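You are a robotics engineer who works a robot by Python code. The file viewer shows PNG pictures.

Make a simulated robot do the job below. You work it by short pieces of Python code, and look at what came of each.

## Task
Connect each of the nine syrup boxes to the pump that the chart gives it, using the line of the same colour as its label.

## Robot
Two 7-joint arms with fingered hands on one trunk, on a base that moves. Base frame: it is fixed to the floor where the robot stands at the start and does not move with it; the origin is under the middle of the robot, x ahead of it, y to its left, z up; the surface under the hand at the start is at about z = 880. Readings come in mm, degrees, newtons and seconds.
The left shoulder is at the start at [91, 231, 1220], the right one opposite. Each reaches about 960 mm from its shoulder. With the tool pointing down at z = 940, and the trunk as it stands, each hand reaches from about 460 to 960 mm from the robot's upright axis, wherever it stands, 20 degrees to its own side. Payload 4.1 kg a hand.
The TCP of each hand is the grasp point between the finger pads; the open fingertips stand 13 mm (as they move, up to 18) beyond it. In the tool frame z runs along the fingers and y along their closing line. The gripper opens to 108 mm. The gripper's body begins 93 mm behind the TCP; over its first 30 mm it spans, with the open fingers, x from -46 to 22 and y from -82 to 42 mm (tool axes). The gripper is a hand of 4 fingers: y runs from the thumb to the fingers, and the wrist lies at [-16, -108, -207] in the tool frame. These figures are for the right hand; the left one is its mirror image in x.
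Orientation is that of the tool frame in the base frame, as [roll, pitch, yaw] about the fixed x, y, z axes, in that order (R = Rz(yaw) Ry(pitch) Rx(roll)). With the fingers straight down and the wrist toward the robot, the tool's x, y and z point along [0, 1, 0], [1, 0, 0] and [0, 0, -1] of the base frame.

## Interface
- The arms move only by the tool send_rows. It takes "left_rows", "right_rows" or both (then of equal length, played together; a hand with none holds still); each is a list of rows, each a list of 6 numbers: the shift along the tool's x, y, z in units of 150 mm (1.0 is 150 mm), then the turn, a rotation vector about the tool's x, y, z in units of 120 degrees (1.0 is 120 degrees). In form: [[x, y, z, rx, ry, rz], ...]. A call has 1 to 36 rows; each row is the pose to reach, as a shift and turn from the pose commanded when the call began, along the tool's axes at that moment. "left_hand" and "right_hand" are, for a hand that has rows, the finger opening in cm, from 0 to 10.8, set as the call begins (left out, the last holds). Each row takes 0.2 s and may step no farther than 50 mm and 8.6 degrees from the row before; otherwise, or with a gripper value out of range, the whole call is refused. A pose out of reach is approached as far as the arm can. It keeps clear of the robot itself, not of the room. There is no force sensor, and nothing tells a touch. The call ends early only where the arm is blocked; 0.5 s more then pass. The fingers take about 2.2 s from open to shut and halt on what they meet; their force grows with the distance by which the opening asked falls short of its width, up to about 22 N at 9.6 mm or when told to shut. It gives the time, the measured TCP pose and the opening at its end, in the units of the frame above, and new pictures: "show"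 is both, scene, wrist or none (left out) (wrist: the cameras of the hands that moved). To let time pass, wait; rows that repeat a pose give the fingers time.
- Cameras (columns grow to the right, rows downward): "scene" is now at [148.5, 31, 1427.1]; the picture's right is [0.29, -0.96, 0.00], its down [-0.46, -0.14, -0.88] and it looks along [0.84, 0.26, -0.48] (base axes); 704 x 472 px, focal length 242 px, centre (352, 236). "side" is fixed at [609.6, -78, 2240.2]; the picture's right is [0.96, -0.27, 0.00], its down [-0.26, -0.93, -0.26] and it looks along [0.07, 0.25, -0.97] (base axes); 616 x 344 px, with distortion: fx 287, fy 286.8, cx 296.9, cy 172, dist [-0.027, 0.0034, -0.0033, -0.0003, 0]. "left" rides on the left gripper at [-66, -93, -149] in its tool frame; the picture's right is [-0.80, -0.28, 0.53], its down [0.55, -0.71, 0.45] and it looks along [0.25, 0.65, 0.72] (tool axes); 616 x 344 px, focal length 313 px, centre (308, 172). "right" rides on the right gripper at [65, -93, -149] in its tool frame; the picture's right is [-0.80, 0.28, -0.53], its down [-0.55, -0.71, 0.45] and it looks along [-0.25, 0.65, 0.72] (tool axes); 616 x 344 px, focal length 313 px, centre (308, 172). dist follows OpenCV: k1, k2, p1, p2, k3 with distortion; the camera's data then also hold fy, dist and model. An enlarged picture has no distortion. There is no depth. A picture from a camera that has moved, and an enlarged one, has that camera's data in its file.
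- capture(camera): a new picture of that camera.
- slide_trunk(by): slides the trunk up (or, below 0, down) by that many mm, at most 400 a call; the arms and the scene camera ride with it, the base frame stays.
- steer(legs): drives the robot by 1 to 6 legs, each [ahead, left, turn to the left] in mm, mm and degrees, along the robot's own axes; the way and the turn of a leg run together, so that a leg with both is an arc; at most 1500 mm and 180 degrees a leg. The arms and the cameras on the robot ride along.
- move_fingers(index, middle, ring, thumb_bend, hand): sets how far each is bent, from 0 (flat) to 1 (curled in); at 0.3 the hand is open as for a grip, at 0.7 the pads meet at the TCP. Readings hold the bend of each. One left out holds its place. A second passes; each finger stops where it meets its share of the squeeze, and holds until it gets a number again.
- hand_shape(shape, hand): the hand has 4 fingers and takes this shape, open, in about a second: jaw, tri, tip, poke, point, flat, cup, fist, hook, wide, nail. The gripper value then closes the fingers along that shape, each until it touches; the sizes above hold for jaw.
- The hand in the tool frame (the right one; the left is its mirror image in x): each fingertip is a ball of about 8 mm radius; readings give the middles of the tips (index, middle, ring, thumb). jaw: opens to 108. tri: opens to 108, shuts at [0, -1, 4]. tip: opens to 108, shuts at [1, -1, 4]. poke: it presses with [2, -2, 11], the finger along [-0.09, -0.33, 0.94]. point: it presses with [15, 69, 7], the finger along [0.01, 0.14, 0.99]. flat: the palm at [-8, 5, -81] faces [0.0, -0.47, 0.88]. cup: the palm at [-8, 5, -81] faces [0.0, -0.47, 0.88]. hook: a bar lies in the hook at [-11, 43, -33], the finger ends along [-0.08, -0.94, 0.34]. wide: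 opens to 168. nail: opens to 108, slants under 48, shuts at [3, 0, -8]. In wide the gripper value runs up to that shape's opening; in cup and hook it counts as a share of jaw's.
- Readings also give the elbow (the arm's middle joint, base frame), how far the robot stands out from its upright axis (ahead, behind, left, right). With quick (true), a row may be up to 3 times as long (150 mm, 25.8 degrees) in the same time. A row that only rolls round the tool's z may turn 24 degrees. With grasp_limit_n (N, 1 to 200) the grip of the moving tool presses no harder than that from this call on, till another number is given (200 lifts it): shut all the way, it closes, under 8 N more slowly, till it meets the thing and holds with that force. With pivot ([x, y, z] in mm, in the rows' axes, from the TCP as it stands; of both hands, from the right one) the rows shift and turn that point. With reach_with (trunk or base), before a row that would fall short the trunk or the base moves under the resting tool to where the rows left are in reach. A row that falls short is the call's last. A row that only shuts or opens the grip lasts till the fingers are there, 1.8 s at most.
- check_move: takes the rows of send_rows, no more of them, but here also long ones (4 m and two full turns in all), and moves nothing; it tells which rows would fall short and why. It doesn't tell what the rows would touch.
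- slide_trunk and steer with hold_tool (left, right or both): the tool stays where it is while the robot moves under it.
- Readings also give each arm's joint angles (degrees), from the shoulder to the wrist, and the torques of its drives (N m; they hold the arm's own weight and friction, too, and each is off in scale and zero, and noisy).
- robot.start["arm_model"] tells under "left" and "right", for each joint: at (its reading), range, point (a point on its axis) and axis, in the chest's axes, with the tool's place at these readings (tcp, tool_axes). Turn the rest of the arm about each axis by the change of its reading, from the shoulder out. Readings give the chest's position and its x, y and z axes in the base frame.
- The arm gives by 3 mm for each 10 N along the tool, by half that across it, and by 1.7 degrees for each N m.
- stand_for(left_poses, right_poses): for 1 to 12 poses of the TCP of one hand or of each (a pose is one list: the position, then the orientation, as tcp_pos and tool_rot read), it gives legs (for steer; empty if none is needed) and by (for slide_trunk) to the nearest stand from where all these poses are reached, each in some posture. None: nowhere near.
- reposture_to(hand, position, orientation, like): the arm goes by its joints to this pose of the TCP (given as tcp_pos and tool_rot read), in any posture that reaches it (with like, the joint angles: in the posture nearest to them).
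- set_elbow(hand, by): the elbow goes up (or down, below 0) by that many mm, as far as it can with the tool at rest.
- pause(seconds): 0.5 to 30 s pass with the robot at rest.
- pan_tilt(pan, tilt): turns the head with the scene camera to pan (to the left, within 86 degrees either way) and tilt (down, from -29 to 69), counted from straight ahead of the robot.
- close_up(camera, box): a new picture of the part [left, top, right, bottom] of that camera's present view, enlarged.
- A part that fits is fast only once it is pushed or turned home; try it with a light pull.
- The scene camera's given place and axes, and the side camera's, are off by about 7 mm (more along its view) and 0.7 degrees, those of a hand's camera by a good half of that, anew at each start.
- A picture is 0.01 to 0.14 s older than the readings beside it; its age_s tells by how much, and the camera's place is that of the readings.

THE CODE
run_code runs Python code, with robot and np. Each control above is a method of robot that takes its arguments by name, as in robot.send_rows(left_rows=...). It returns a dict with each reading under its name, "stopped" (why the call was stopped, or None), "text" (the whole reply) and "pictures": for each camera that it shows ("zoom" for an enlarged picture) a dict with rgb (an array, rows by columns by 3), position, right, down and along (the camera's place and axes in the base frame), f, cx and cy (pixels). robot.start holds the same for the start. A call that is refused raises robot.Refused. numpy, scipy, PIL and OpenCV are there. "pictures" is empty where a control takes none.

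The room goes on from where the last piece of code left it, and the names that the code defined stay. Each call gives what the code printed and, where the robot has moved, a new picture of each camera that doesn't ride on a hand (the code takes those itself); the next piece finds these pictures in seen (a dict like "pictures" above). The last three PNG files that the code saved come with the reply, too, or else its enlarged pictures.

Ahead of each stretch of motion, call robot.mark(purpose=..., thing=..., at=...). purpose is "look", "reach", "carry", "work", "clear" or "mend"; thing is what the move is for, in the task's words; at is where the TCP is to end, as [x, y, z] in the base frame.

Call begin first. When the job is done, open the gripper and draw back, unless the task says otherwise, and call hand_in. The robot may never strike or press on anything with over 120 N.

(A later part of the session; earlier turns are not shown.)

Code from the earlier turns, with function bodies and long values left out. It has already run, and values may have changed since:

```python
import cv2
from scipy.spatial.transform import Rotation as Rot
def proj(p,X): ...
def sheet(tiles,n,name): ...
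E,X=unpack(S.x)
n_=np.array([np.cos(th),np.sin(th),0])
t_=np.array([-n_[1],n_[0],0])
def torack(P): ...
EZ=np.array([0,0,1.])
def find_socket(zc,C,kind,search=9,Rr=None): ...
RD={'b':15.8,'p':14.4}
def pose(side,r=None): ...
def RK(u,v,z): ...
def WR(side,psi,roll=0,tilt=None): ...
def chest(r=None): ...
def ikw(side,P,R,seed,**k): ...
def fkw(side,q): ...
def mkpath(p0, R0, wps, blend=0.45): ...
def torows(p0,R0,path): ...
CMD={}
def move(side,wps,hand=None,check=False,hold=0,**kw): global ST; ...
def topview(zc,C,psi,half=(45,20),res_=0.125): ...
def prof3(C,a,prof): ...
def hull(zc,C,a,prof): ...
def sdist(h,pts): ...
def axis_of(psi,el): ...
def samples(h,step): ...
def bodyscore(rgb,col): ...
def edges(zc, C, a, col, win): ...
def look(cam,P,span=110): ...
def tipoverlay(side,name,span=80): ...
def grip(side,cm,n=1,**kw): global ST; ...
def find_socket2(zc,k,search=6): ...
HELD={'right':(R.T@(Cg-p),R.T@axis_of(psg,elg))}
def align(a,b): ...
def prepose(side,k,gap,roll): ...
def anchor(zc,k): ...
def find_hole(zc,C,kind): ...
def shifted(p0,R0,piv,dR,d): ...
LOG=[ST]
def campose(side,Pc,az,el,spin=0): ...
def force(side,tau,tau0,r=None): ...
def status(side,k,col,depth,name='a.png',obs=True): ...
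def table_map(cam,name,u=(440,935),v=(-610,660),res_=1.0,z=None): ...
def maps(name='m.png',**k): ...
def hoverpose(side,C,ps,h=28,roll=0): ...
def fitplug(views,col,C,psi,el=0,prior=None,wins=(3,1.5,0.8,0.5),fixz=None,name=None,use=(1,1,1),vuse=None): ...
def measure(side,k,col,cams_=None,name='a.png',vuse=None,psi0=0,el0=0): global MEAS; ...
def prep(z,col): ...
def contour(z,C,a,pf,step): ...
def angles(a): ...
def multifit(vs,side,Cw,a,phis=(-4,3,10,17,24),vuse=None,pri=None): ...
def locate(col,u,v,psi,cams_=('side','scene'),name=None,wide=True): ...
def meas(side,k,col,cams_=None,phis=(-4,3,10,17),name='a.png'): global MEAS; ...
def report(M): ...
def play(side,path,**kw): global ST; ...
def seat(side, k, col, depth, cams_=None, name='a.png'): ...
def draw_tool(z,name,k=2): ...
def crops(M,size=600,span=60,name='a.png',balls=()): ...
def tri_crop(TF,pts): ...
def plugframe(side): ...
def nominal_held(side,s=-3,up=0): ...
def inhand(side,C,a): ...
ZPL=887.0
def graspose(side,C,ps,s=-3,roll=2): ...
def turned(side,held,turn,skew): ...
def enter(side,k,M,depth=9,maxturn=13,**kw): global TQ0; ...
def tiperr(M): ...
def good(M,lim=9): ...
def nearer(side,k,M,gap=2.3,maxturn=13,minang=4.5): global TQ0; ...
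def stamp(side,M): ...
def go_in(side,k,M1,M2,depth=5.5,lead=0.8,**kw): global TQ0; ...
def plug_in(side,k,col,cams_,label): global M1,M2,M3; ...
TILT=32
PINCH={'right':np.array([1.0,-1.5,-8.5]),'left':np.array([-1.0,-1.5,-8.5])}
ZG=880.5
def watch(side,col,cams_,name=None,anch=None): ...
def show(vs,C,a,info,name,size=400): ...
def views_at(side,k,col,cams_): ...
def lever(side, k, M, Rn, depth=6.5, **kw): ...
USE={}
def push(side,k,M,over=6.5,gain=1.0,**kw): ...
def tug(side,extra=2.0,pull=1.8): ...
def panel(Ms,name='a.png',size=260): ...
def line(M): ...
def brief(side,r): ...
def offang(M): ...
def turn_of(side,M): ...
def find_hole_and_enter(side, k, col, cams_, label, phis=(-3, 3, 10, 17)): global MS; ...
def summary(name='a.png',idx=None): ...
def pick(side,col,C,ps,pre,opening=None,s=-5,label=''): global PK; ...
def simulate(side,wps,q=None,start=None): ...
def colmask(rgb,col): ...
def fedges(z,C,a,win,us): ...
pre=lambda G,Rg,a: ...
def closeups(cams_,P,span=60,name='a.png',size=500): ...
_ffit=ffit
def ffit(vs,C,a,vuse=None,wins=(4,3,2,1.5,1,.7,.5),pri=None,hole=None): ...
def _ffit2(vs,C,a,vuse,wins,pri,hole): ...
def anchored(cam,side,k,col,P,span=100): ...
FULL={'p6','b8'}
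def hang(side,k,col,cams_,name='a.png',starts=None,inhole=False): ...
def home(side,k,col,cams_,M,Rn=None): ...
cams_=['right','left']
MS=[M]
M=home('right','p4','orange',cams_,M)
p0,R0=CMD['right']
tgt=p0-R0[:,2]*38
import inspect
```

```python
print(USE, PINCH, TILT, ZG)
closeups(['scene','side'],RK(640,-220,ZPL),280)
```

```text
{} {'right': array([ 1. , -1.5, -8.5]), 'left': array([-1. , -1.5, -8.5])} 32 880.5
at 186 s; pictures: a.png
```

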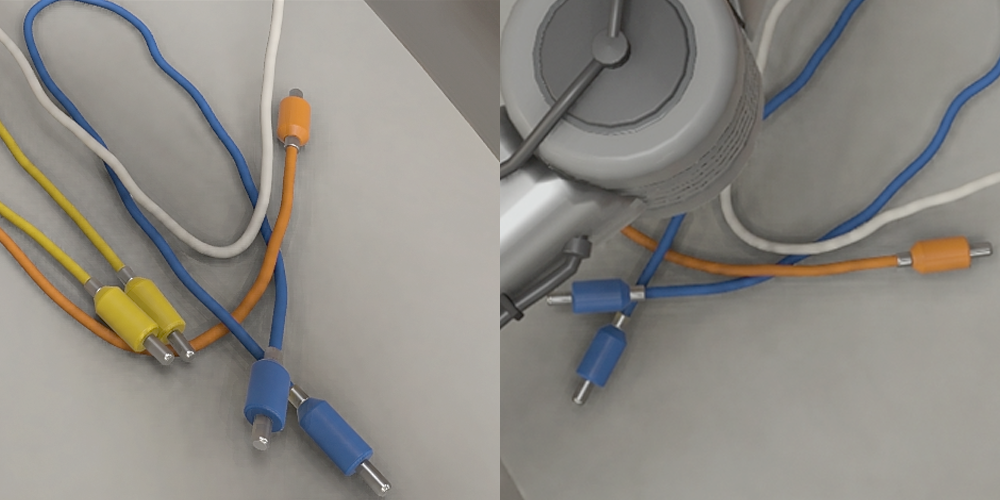

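```python
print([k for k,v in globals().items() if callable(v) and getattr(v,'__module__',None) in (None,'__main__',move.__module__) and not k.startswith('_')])
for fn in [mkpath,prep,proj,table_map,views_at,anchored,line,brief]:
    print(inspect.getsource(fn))
Co,pso=locate('orange',735,-283,-25,name='b.png')
closeups(['scene','side','left'],RK(760,-270,ZPL+40),260)
for c in ['scene','side','left']:
    z=robot.capture(camera=c)['pictures'][c]; print(c,torack(z['position']).round())
```

```text
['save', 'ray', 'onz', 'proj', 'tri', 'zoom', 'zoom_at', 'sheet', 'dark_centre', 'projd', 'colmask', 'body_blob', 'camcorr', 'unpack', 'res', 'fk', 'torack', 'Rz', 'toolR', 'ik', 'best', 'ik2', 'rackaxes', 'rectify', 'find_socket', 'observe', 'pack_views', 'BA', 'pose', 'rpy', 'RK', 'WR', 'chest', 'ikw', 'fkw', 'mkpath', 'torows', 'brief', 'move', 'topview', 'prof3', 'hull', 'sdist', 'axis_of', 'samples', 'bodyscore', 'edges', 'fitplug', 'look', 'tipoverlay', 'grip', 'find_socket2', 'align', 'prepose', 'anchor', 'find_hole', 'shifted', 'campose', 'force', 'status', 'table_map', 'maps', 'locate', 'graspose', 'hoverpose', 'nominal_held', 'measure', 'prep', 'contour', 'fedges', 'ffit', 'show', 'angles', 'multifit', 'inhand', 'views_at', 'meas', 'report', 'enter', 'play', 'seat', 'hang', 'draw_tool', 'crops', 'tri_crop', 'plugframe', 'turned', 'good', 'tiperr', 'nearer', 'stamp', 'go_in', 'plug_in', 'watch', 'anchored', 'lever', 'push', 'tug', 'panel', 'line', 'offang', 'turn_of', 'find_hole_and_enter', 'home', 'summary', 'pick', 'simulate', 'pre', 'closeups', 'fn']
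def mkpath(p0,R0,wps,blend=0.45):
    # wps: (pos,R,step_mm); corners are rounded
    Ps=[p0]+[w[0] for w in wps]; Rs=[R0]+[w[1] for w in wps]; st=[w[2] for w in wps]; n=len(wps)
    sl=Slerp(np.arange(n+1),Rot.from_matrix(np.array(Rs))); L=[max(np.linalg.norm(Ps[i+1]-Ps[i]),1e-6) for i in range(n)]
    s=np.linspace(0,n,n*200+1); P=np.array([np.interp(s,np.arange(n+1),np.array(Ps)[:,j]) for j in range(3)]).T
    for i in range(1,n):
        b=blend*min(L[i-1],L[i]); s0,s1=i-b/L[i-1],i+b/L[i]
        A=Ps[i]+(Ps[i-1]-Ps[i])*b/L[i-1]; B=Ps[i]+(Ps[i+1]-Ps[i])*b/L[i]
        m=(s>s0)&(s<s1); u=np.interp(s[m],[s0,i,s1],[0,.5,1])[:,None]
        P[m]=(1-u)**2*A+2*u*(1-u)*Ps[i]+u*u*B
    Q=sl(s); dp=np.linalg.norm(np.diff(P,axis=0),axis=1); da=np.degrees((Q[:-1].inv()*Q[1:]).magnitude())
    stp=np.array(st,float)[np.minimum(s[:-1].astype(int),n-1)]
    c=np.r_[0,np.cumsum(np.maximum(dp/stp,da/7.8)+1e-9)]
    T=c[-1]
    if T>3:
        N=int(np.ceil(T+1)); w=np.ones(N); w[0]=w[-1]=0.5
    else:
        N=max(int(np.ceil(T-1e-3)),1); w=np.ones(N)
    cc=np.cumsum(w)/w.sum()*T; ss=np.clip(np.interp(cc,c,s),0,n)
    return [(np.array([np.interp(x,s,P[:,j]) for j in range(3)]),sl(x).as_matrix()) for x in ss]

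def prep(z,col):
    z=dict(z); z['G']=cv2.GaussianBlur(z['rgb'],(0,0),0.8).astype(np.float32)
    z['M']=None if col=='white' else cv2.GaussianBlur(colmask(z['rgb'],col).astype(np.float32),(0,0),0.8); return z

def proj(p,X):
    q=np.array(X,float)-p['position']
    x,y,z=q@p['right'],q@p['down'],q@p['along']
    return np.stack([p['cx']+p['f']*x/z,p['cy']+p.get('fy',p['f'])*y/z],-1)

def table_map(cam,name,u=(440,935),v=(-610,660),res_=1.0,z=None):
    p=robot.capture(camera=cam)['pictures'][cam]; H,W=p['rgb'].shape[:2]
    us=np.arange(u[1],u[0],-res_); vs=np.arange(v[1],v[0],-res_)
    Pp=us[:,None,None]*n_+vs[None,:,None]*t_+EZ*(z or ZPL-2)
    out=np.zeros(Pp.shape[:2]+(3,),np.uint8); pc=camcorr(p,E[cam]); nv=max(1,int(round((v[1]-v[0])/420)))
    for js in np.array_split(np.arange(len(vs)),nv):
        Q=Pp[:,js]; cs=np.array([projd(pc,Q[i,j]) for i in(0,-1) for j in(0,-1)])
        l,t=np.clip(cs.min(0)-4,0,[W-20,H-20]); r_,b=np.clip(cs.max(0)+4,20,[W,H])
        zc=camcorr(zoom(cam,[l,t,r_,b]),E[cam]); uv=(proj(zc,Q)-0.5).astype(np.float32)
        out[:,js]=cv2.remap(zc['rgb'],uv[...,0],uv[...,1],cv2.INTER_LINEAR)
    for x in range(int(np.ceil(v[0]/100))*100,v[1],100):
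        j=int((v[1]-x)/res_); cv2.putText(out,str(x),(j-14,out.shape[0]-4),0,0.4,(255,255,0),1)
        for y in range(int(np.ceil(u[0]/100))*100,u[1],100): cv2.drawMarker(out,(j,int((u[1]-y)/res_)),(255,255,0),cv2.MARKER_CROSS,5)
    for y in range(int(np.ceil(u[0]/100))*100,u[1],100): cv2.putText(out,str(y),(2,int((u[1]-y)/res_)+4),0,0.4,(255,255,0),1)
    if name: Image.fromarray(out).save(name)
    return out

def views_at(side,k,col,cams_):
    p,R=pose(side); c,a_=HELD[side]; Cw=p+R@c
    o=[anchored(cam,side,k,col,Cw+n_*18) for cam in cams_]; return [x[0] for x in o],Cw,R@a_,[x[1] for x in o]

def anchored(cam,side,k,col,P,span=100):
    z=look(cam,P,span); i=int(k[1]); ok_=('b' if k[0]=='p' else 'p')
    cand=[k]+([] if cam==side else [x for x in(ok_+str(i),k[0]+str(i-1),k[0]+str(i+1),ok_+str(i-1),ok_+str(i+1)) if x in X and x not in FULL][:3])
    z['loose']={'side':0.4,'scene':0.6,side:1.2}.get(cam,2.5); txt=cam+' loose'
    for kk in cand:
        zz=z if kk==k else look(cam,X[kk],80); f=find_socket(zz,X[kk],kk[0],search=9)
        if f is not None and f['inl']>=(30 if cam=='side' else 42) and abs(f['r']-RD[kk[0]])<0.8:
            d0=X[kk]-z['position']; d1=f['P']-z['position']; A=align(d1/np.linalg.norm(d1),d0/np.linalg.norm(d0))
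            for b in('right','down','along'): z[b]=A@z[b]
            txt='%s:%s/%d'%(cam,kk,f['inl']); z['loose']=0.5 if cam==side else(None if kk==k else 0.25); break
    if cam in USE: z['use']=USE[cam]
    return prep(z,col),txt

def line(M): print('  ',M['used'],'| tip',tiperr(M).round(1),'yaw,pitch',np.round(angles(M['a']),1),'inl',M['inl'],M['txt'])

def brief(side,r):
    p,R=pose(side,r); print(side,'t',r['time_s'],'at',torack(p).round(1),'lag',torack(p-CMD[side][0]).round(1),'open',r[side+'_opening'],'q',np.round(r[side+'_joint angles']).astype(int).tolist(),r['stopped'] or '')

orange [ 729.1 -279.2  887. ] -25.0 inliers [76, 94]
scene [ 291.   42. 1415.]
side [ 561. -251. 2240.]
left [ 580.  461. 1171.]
at 186 s; pictures: b.png, a.png
```

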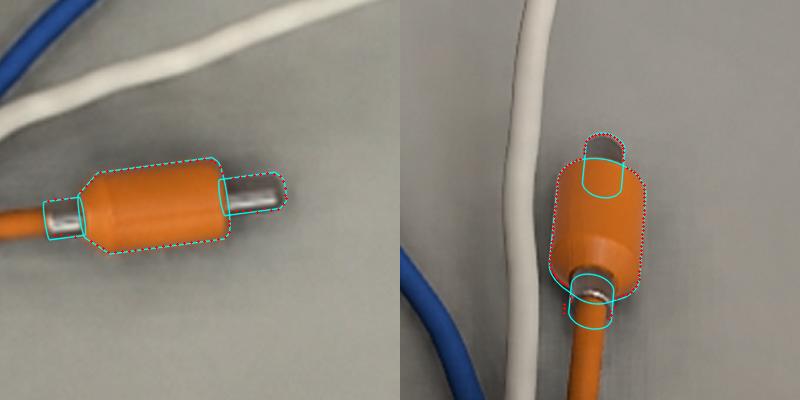

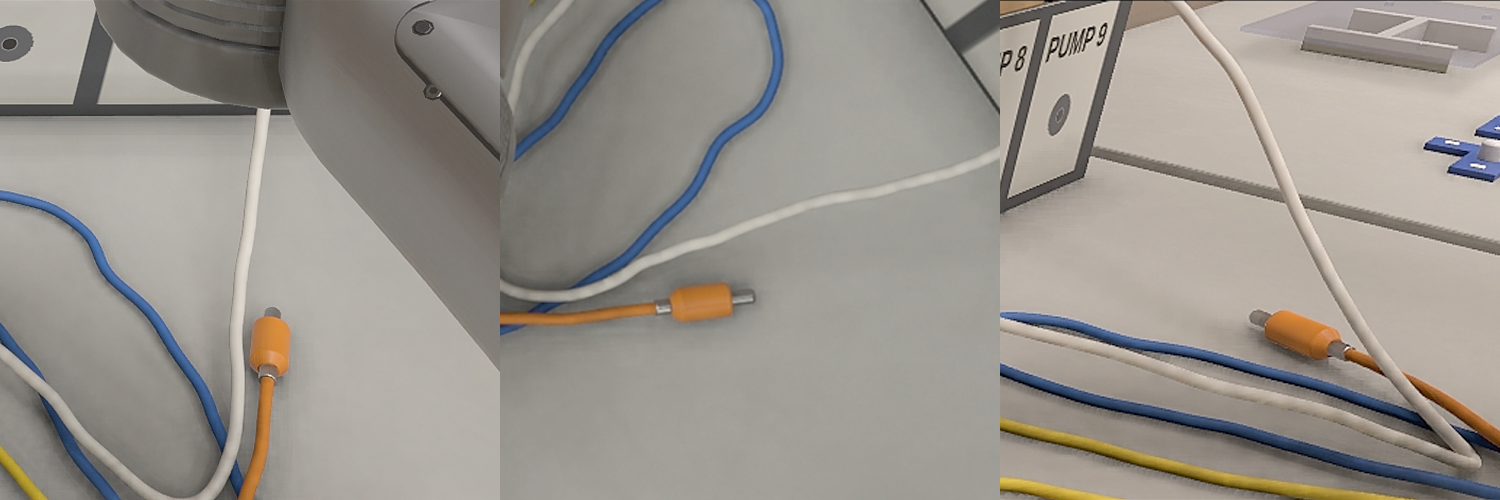

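```python
def pre(G,Rg,a):
    rt=np.cross(a,EZ)
    return [(RK(770,70,1020),WR('right',-5,24),45),(RK(660,-230,1010),WR('right',-20,4),48),(G+EZ*62+rt*32-a*28,Rg,40),(G+EZ*23+rt*19-a*4,Rg,22)]
G,Rg=graspose('right',Co,pso,s=-5,roll=0); a=axis_of(pso,0)
q=simulate('right',pre(G,Rg,a)+[(G,Rg,7)])
HELD['right']=turned('right',nominal_held('right',-5,-1.8),0,-2)
for roll in (45,60,70,80):
    Pi,Ri=prepose('right','b6',7,roll)
    q2=simulate('right',[(G+EZ*60-a*25,Rg,25),(RK(690,-200,1030),WR('right',-10,roll*0.6),35),(Pi-n_*60,Ri,30),(Pi+n_*25,Ri,18)],q=q,start=(G,Rg))
    print(roll,torack(fkw('right',q2)[2]).round().tolist() if False else [torack(x).round().tolist() for x in fkw('right',q2)[2][[3,5,6]]])
print([j['range'] for j in robot.start['arm_model']['right']['joints']] if 'joints' in robot.start['arm_model']['right'] else robot.start['arm_model']['right'])
```

```text
sim [ 0.  21.9] [  93.   48. -115.   99. -109.   92.   18.]
sim [ 0.  20.6] [ 94.  49. -86.  74. -92.  66. -20.]
45 [[575.0, -352.0, 1290.0], [792.0, -104.0, 1250.0], [814.0, -102.0, 1200.0]]
sim [ 0.  20.6] [ 85.  53. -78.  76. -86.  58. -23.]
60 [[560.0, -390.0, 1253.0], [792.0, -153.0, 1234.0], [814.0, -138.0, 1186.0]]
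sim [ 0.  20.6] [ 79.  55. -74.  77. -80.  52. -27.]
70 [[550.0, -409.0, 1225.0], [792.0, -182.0, 1217.0], [814.0, -159.0, 1172.0]]
sim [ 0.  20.5] [ 73.  56. -70.  77. -73.  46. -32.]
80 [[540.0, -424.0, 1196.0], [792.0, -208.0, 1195.0], [814.0, -178.0, 1155.0]]
{'at': [138.99, 50.32, -73.81, 101.89, 108.02, -96.27, 83.92], 'range': [[-66.0, 170.0], [-23.0, 147.0], [-147.0, 147.0], [2.0, 144.0], [-164.0, 164.0], [-115.0, 115.0], [-172.0, 172.0]], 'point': [[66.1, -167.4, 0.3], [80.3, -229.8, 36.7], [143.1, -268.4, 124.7], [293.9, -329.0, 340.2], [313.5, -228.9, 382.0], [369.0, -14.1, 455.5], [402.3, -14.0, 411.8]], 'axis': [[-0.001, -0.9558, 0.2941], [0.7566, -0.193, -0.6247], [0.547, -0.3365, 0.7665], [-0.8265, -0.0716, 0.5584], [0.0175, 0.9881, 0.1526], [0.7908, -0.1071, 0.6027], [0.6063, 0.0016, -0.7952]], 'slides': [False, False, False, False, False, False, False], 'tcp': [478.4, 2.5, 249.2], 'tool_axes': [[0.0, 1.0, 0.0019], [1.0, 0.0, 0.0056], [0.0056, 0.002, -1.0]]}
at 186 s; pictures: none, as the robot has not moved
```

```python
ok=pick('right','orange',Co,pso,pre,label='free orange plug')
print(ok); panel([PK],'b.png',400)
closeups(['scene','side','left'],RK(725,-270,ZPL+30),200)
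```

```text
right t 189.9 at [ 726.4 -280.9  883.9] lag [-0.8 -0.9  3.4] open 29.6 q [91, 50, -110, 100, -111, 94, 17] 
  before closing [110] vs pinch along,up,y [ 4.6 -4.7 -2.4] turned -0.1 skew -1.1
right t 192.1 at [ 727.5 -278.4  884.3] lag [0.3 1.6 3.8] open 12.7 q [91, 50, -110, 100, -111, 94, 17] 
   tips [4.4, 9.8, -7.3] [0.8, -17.6, -9.1]
  held [75] vs pinch along,up,y [ 4.9 -7.5 -1. ] turned -0.2 skew -6.9
True
at 192 s; pictures: scene, side, b.png, a.png
```

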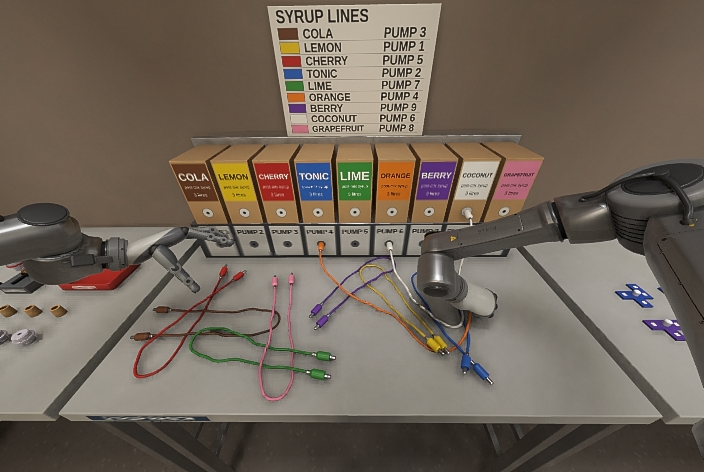

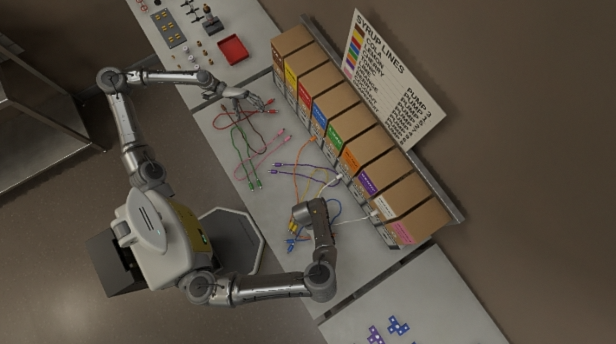

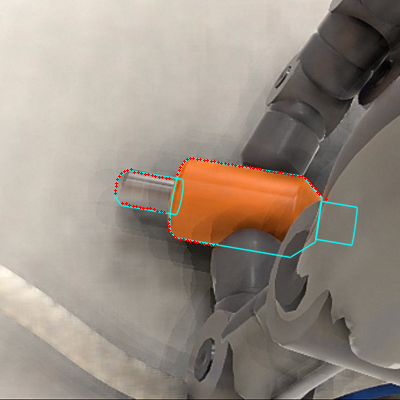

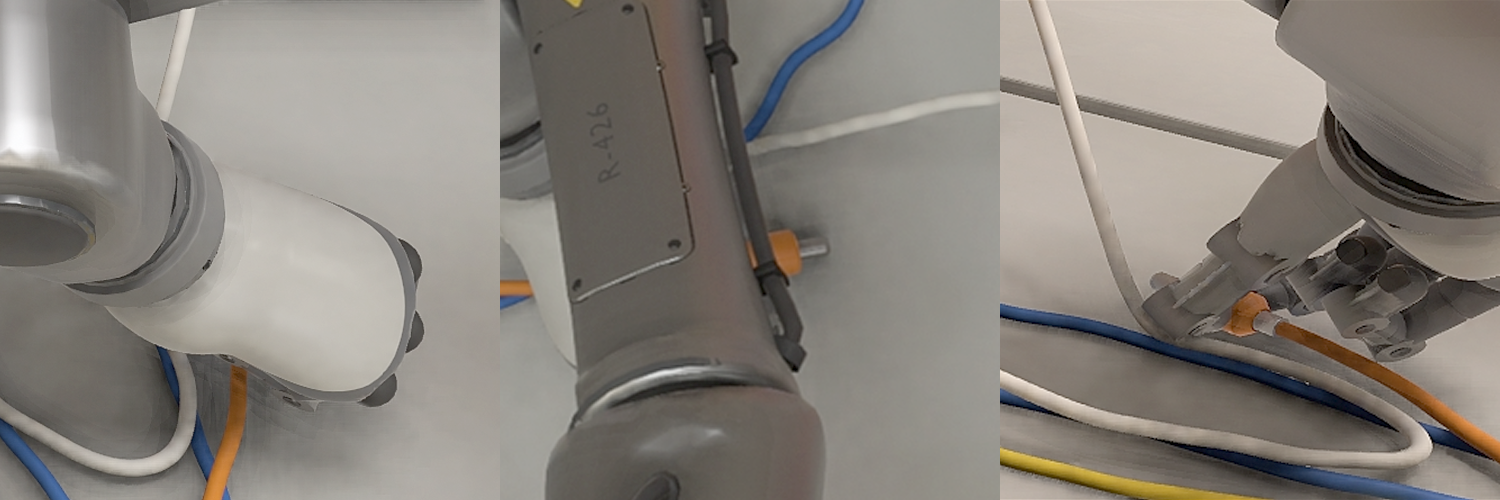

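```python
for r in LOG:
    try:
        p,R=pose('right',r)
        print(r['time_s'],torack(p).round(1),r['right_opening'],r['right_fingertips'][0],r['right_fingertips'][3])
    except Exception as e: print('x',e)
closeups(['right','left'],RK(729,-279,ZPL),70,size=600)
```

```text
33.2 [900.9 -72.7 940.5] 14.4 [1.3, 12.9, 3.0] [0.7, -11.8, 1.1]
36.1 [901.3 -73.3 942.6] 14.2 [1.3, 12.9, 3.0] [1.2, -10.7, 1.8]
37.2 [900.  -71.7 942.5] 12.9 [2.1, 11.3, 4.0] [1.2, -10.7, 1.8]
39.3 [900.4 -73.4 941.8] 28.5 [0.1, 21.6, 4.4] [-1.4, -22.8, 3.0]
41.6 [896.5 -70.9 937.3] 12.8 [1.0, 11.5, 3.9] [-0.2, -13.9, 3.1]
43.4 [900.8 -69.5 939.6] 12.4 [0.8, 13.4, 4.0] [-0.2, -13.1, 2.7]
44.9 [905.8 -69.3 937.8] 12.4 [0.8, 13.4, 4.0] [-0.2, -13.1, 2.7]
45.8 [906.4 -69.8 938.4] 12.4 [0.8, 13.4, 4.0] [-0.2, -13.1, 2.7]
46.9 [905.1 -69.9 938.4] 12.1 [0.8, 13.4, 4.0] [-0.2, -13.1, 2.7]
47.5 [904.6 -70.1 937.9] 12.0 [0.8, 13.4, 4.0] [-0.2, -13.1, 2.7]
49.1 [900.6 -70.8 938.2] 32.9 [-0.2, 24.2, 3.9] [-1.1, -24.2, 2.5]
52.0 [ 876.7 -305.5  918.9] 32.7 [-0.2, 24.2, 3.9] [-1.7, -24.9, 2.9]
53.2 [ 888.5 -306.5  892.7] 33.0 [-0.2, 24.2, 3.9] [-1.0, -25.2, 2.8]
55.5 [ 887.8 -304.4  892.6] 12.0 [1.6, 14.7, 4.2] [-0.4, -12.5, 2.6]
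58.2 [ 876.5 -296.3 1061.5] 11.3 [-0.7, 15.8, 4.9] [-0.4, -12.5, 2.6]
66.3 [ 871.7 -295.4  893. ] 11.9 [2.5, 13.5, 3.9] [0.5, -10.4, 3.2]
73.7 [ 870.9 -292.1  892.5] 0.0 [1.3, 8.3, 4.5] [0.9, -9.1, 4.1]
78.3 [ 887.1 -301.   893.6] 11.8 [0.0, 10.9, 3.7] [0.3, -16.7, 2.8]
82.1 [ 878.1 -298.8 1056.4] 13.4 [1.5, 9.9, 3.2] [-0.3, -16.2, 2.6]
84.3 [ 894.3 -302.2 1058.5] 10.0 [0.6, 8.9, 3.9] [-0.4, -15.4, 3.5]
85.5 [ 900.3 -303.2 1058.1] 5.5 [1.6, 6.1, 3.8] [1.4, -10.1, 2.4]
91.0 [ 893.5 -289.4 1050.1] 0.5 [2.1, 6.3, 5.7] [0.5, -6.4, 4.3]
95.3 [ 865.2 -294.6  892.8] 22.4 [0.1, 19.3, 3.9] [-0.2, -20.8, 2.7]
102.8 [ 888.3 -257.8  893.2] 19.2 [0.8, 19.3, 4.4] [0.1, -16.6, 2.8]
105.9 [ 877.4 -298.  1059.9] 12.4 [1.2, 13.9, 4.7] [0.2, -15.1, 3.2]
107.6 [ 897.9 -299.5 1061.8] 7.2 [1.8, 6.2, 3.2] [0.7, -6.6, 0.9]
119.4 [ 885.6 -228.9  893.6] 30.8 [0.9, 20.7, 3.7] [-1.5, -24.1, 2.7]
121.3 [ 886.2 -229.   891.3] 13.6 [3.8, 15.3, 4.7] [1.6, -11.8, 3.4]
124.0 [ 881.7 -298.7 1060.2] 12.8 [2.1, 14.8, 3.2] [1.6, -11.8, 3.4]
125.3 [ 886.2 -300.7 1063.7] 13.7 [0.8, 15.0, 4.1] [-0.9, -12.1, 2.8]
136.9 [ 826.3 -281.2  881.9] 27.3 [1.1, 21.9, -7.4] [0.1, -20.7, -8.6]
137.6 [ 826.7 -281.6  882.8] 27.9 [1.1, 21.9, -7.4] [0.1, -20.7, -8.6]
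146.3 [ 893.1 -215.6  880.9] 14.2 [1.8, 14.0, -7.6] [0.7, -14.0, -9.9]
152.3 [ 886.2 -291.3 1051.9] 13.2 [2.3, 13.7, -7.6] [0.8, -14.7, -9.2]
153.5 [ 888.8 -288.7 1052.9] 13.5 [2.3, 13.7, -7.6] [0.8, -14.7, -9.2]
157.5 [ 892.7 -281.2 1045. ] 14.1 [2.0, 14.1, -8.7] [0.8, -14.0, -8.7]
159.1 [ 897.8 -278.9 1042.8] 14.1 [3.6, 14.2, -8.8] [1.1, -14.2, -9.4]
161.0 [ 901.2 -287.7 1052.4] 12.6 [2.6, 12.2, -8.6] [1.9, -10.9, -9.2]
163.3 [ 909.8 -288.  1053.7] 11.4 [4.0, 12.2, -8.3] [1.9, -10.9, -9.2]
164.6 [ 909.  -287.5 1054.8] 10.3 [2.3, 11.7, -7.1] [1.9, -10.9, -9.2]
171.4 [ 851.6 -429.1  880.4] 13.8 [2.0, 13.7, -8.3] [0.7, -15.5, -9.0]
177.3 [885.9 158.9 931.9] 14.0 [3.0, 12.7, -7.7] [1.1, -14.9, -10.3]
178.9 [890.  158.7 931.9] 14.1 [3.4, 14.5, -7.7] [1.1, -14.9, -10.3]
180.4 [895.  155.9 935. ] 12.2 [2.1, 13.8, -7.4] [1.0, -14.3, -8.7]
181.9 [906.7 159.6 932.5] 12.1 [3.3, 14.1, -8.6] [1.1, -13.5, -10.2]
183.2 [905.1 157.7 933.8] 11.6 [5.5, 12.4, -7.4] [0.9, -11.9, -9.3]
192.1 [ 727.5 -278.4  884.3] 12.7 [4.4, 9.8, -7.3] [0.8, -17.6, -9.1]
at 192 s; pictures: a.png
```

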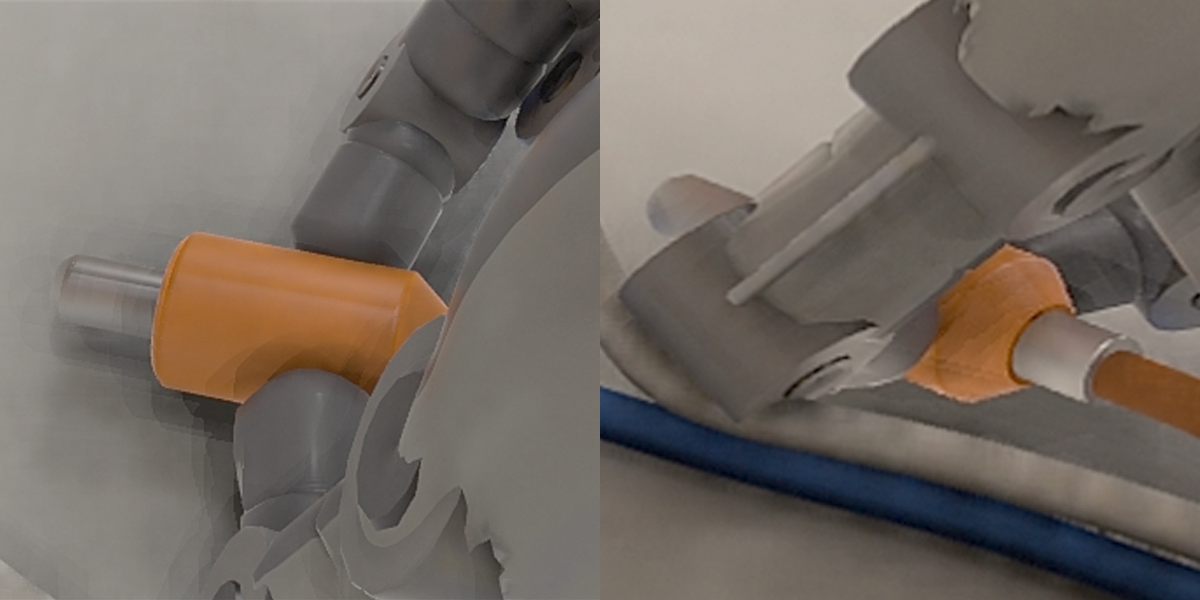

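```python
p0,R0=CMD['right']; a=axis_of(pso,0); rt=np.cross(a,EZ)
G2=p0+rt*36-a*6
robot.mark(purpose='mend',thing='free orange plug: pinch too high, thumb on the white line',at=G2.round().tolist())
move('right',[(p0+EZ*14+rt*8,R0,10),(G2+EZ*12-rt*6,R0,14),(G2,R0,8)])
grip('right',2.3)
p,R=pose('right'); Cg=p+R@HELD['right'][0]; Cg[2]=ZPL
vs=[prep(look('right',Cg,90),'orange'),prep(look('left',Cg,90),'orange')]
Cg,ag,inl,info=ffit(vs[:1],Cg,a,pri=[(EZ,Cg,0.5),(EZ,None,0.02)]); print(inl,inhand('right',Cg,ag))
show(vs[:1],Cg,ag,info,'b.png')
closeups(['right','left'],Cg,120,size=600)
```

```text
right t 194.0 at [ 707.3 -308.4  882.1] lag [0.7 1.7 1.6] open 12.0 q [91, 54, -112, 105, -113, 94, 18] 
right t 195.2 at [ 707.  -308.8  881.9] lag [0.4 1.3 1.4] open 24.5 q [91, 55, -112, 105, -113, 94, 18] 
   tips [1.5, 19.8, -6.9] [0.2, -20.5, -9.7]
[96] vs pinch along,up,y [ 2.8 -2.7  6.7] turned -0.2 skew 11.2
at 196 s; pictures: scene, side, b.png, a.png
```

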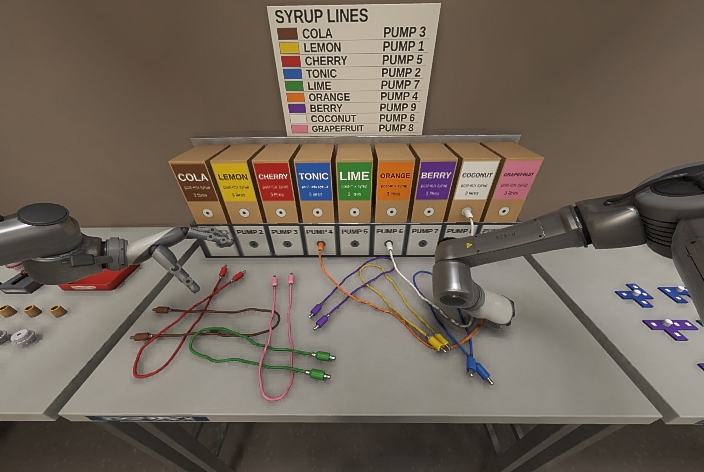

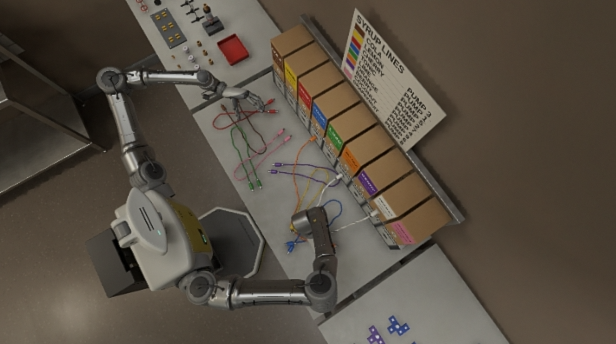

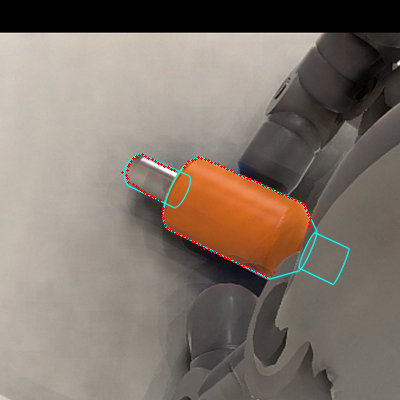

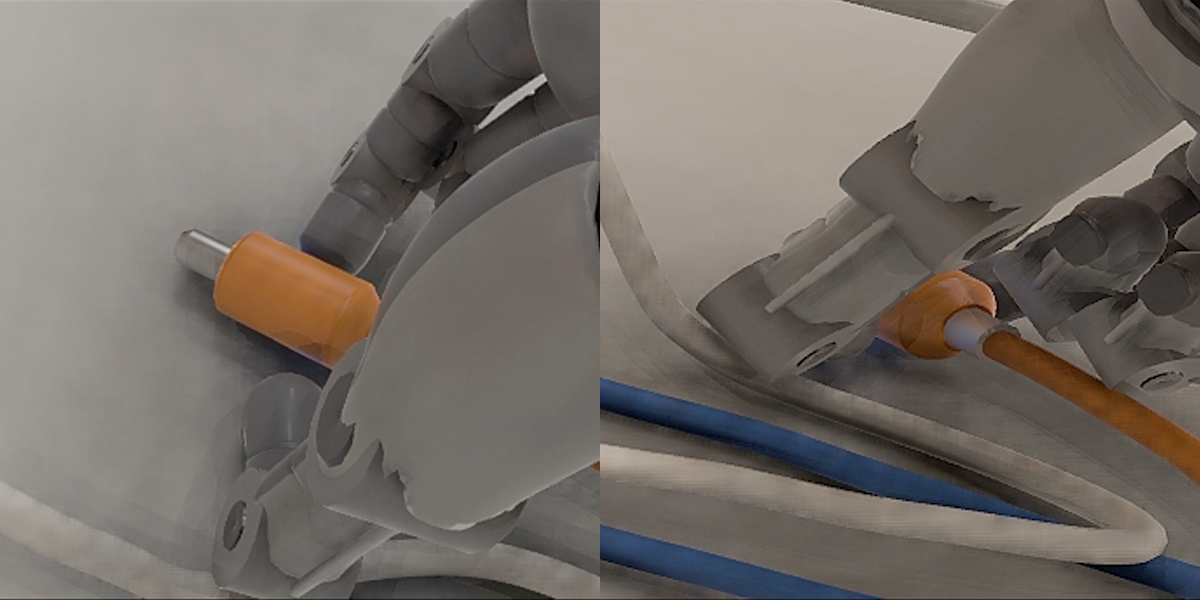

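```python
def check_held(side,col,Cg):
    global PK
    A,U=plugframe(side)
    vs=[prep(look(side,Cg,90),col)]; p,R=pose(side); Cg,ag,inl,info=ffit(vs,Cg,R@A,pri=[(R[:,1],p+R@PINCH[side],1.0),(EZ,None,0.03)]); print('  held',inl,inhand(side,Cg,ag))
    PK=dict(vs=vs,C=Cg,a=ag,info=info); ct=R.T@(Cg-p)-PINCH[side]
    HELD[side]=turned(side,nominal_held(side,-(ct@A),-1.8),0,-2); HELD[side][0][1]+=1.5
    return inl[0]
robot.mark(purpose='reach',thing='free orange plug',at=CMD['right'][0].round().tolist())
r=grip('right',0.0,n=4); LOG.append(r)
p,R=pose('right'); check_held('right','orange',p+R@HELD['right'][0]); panel([PK],'b.png',400)
closeups(['right','left'],Cg,120,size=500)
```

```text
right t 197.5 at [ 707.2 -308.3  881.9] lag [0.6 1.7 1.4] open 12.2 q [91, 54, -112, 105, -113, 94, 18] 
   tips [1.8, 12.7, -7.6] [1.0, -14.7, -9.2]
  held [84] vs pinch along,up,y [2.5 1.2 0.7] turned -0.7 skew 2.5
at 198 s; pictures: scene, side, b.png, a.png
```

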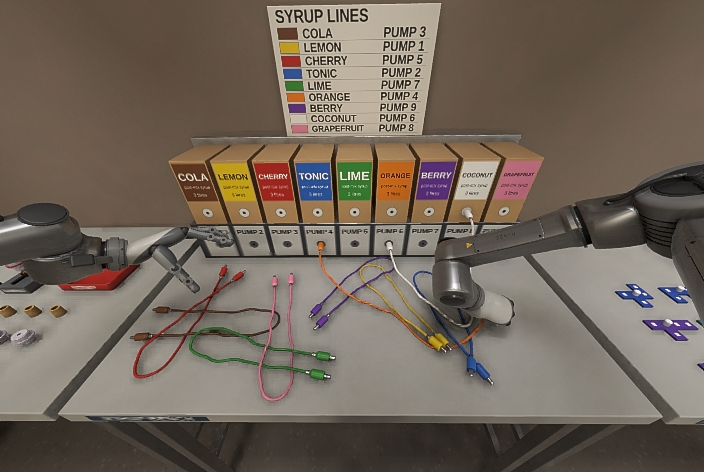

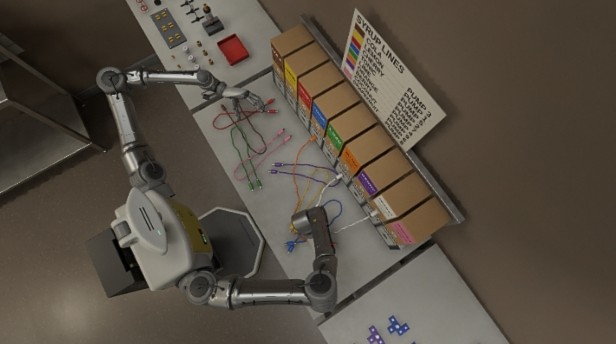

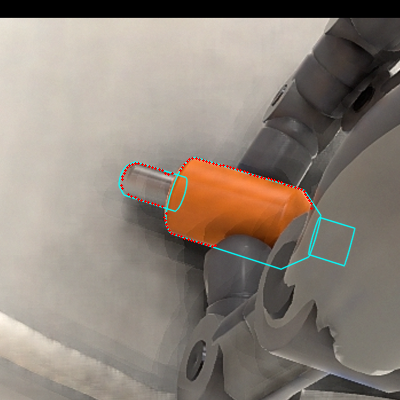

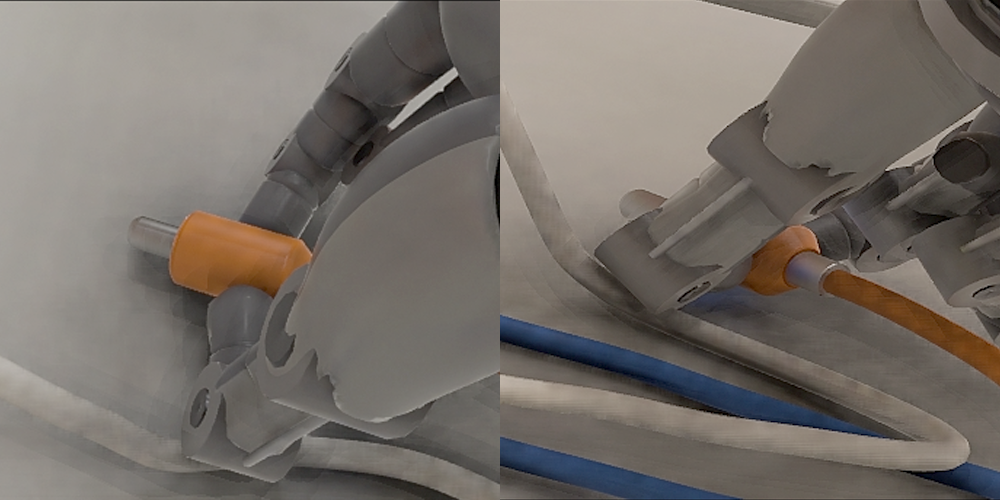

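```python
def insert(side,k,col,cams_,label,phis=(-3,3,10,17)):
    M=find_hole_and_enter(side,k,col,cams_,label,phis=phis)
    if M is not None: M=home(side,k,col,cams_,M)
    summary(); print('SEATED' if M is not None else 'NOT YET'); return M
side,k,col='right','b6','orange'
Pi,Ri=prepose(side,k,7,70); p0,R0=CMD[side]
wps=[(RK(690,-312,945),WR(side,-24,6),25),(RK(672,-270,1005),WR(side,-15,35),40),(RK(720,-120,1050),WR(side,0,65),45),(Pi-n_*50,Ri,40),(Pi,Ri,18)]
r=move(side,wps,check=True)
if 'every row is in reach' in r['text']:
    robot.mark(purpose='carry',thing='orange plug to the ORANGE box',at=Pi.round().tolist())
    r=move(side,wps)
    M=insert(side,k,col,['right','left','side'],'orange plug into the ORANGE box')
```

```text
18 every row is in reach
right fingertips at the last pose, as now bent (base frame): [[870.0, 184.0, 1046.0], [843.0, 142.0, 1076.0], [823.0, 139.0, 1077.0], [867.0, 193.0, 1072.0]]
right t 202.1 at [ 888.3  -62.7 1055.8] lag [-0.9  0.9  0.3] open 11.2 q [88, 59, -89, 84, -73, 43, -24] 
right t 203.6 at [ 899.3  -62.  1056.3] lag [-2.  -0.3 -0.1] open 11.4 q [88, 58, -88, 81, -72, 44, -26] 
   tips [[1.8, 12.7, -7.6], [1.0, -13.7, -9.3]] force [ 4.9  0.4 -0. ]
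right t 205.1 at [ 909.9  -61.  1058. ] lag [-6.7  0.9  0.7] open 12.0 q [88, 56, -88, 77, -71, 45, -28] 
   tips [[1.8, 12.7, -7.6], [1.5, -14.3, -9.5]] force [18.  -0.1  1.4]
right t 206.4 at [ 908.4  -60.5 1056.8] lag [ 1.3  1.4 -0.5] open 11.5 q [88, 57, -88, 79, -71, 44, -27] 
   tips [[1.4, 13.1, -6.6], [0.2, -14.6, -9.4]] force [-1.3  0.2  1.6]
   ['right:b6/72', 'left:b6/66', 'side:b6/43'] | tip [-6.  -1.8 -0.9] yaw,pitch [-1.3  0.1] inl [91, 110, 47] vs pinch along,up,y [ 4.5 -0.3  3.2] turned 1.1 skew -1.7
   ['right:b6/65', 'left:b6/59', 'side:b6/41'] | tip [4.7 0.1 0.2] yaw,pitch [-0.5  1.8] inl [61, 83, 29] vs pinch along,up,y [ 4.2 -1.2  3.2] turned 0.8 skew -3.7
   ['right:b6/54', 'left:b6/51', 'side:b6/42'] | tip [13.8 -0.1  0.1] yaw,pitch [-0.3  0.3] inl [56, 82, 27] vs pinch along,up,y [ 2.7 -0.4  4.7] turned 0.4 skew -2.5
   ['right:b6/55', 'left:b6/52', 'side:b6/43'] | tip [13.8 -0.   0.1] yaw,pitch [-0.2  0.6] inl [60, 84, 28] vs pinch along,up,y [4.3 0.5 3.7] turned 0.2 skew -2.7
SEATED
at 206 s; pictures: scene, side, a.png
```

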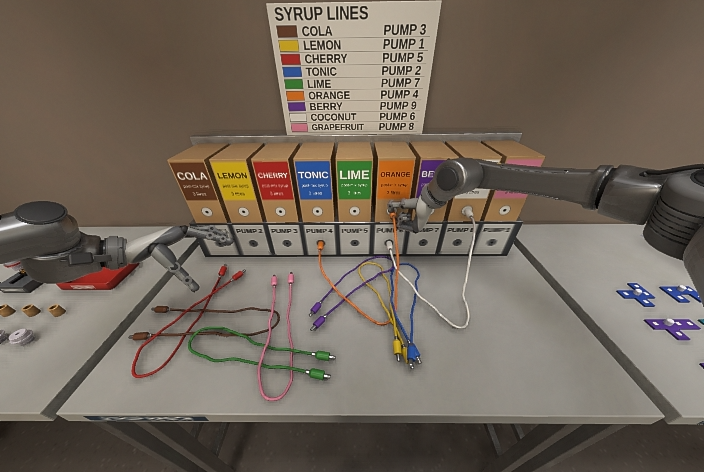

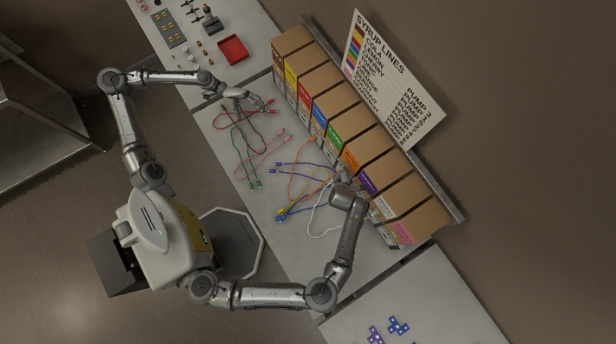

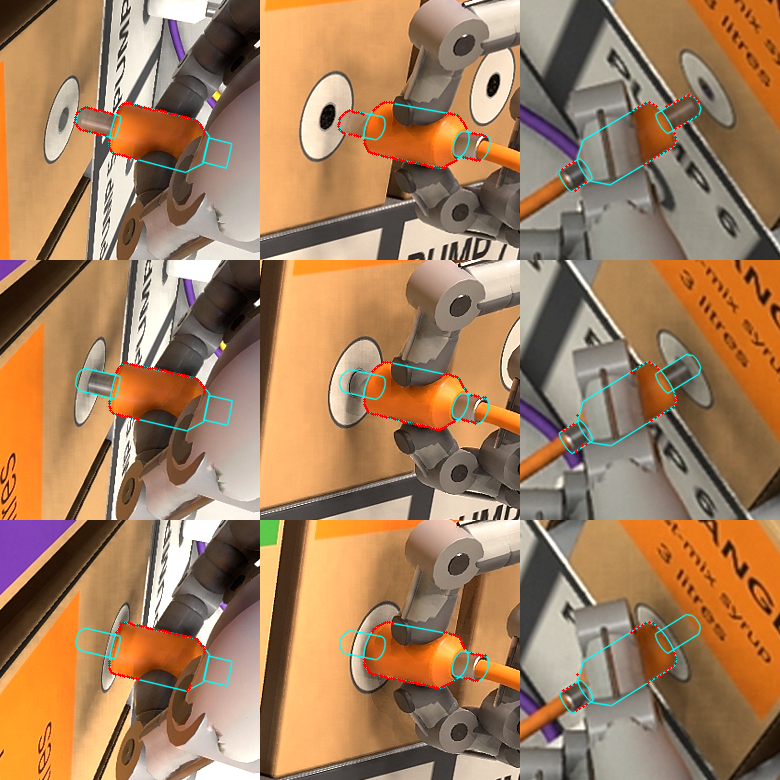

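```python
def release(side,k,label,back=38):
    p0,R0=CMD[side]; tgt=p0-R0[:,2]*back
    robot.mark(purpose='clear',thing=label,at=tgt.round().tolist())
    grip(side,2.9); FULL.add(k)
    return move(side,[(tgt,R0,20)])
release('right','b6','orange plug in the ORANGE box')
maps()
```

```text
right t 207.9 at [ 907.   -61.3 1058.3] lag [-0.1  0.6  1. ] open 29.7 q [88, 57, -88, 79, -71, 44, -27] 
   tips [1.8, 22.0, -7.4] [-0.3, -22.7, -8.4]
right t 208.8 at [ 887.7  -90.9 1068.7] lag [ 0.7  1.1 -0.3] open 29.6 q [88, 62, -88, 84, -71, 44, -28]
at 209 s; pictures: scene, side, m.png
```

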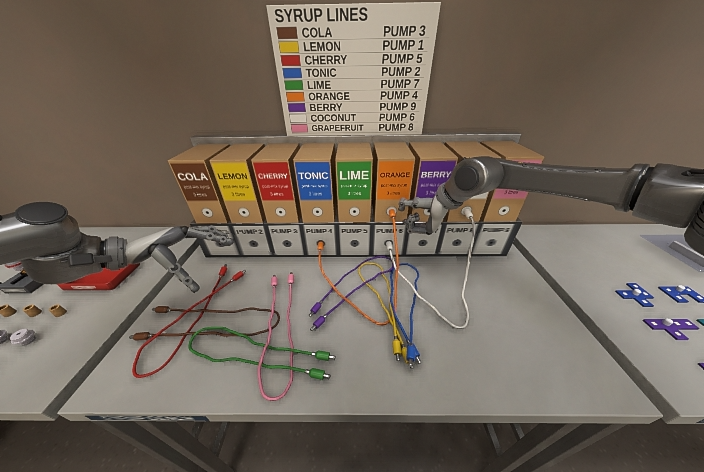

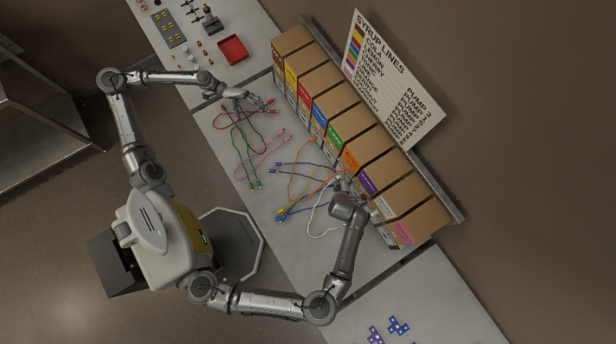

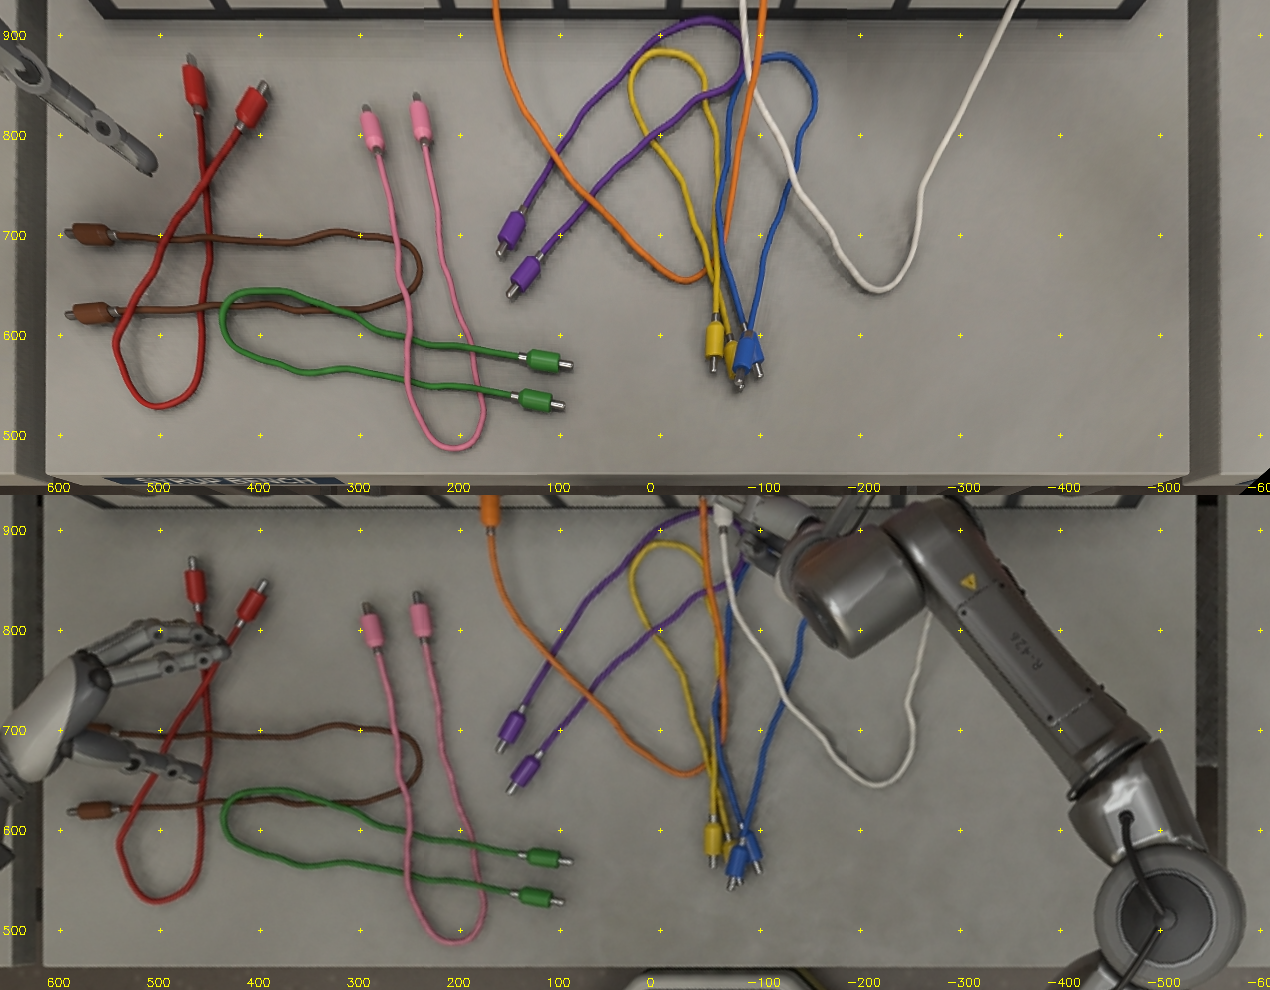

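```python
closeups(['scene','side','left'],RK(630,-65,ZPL),200)
closeups(['scene','side','left'],RK(820,-50,ZPL),260,name='b.png')
```

```text
at 209 s; pictures: a.png, b.png
```

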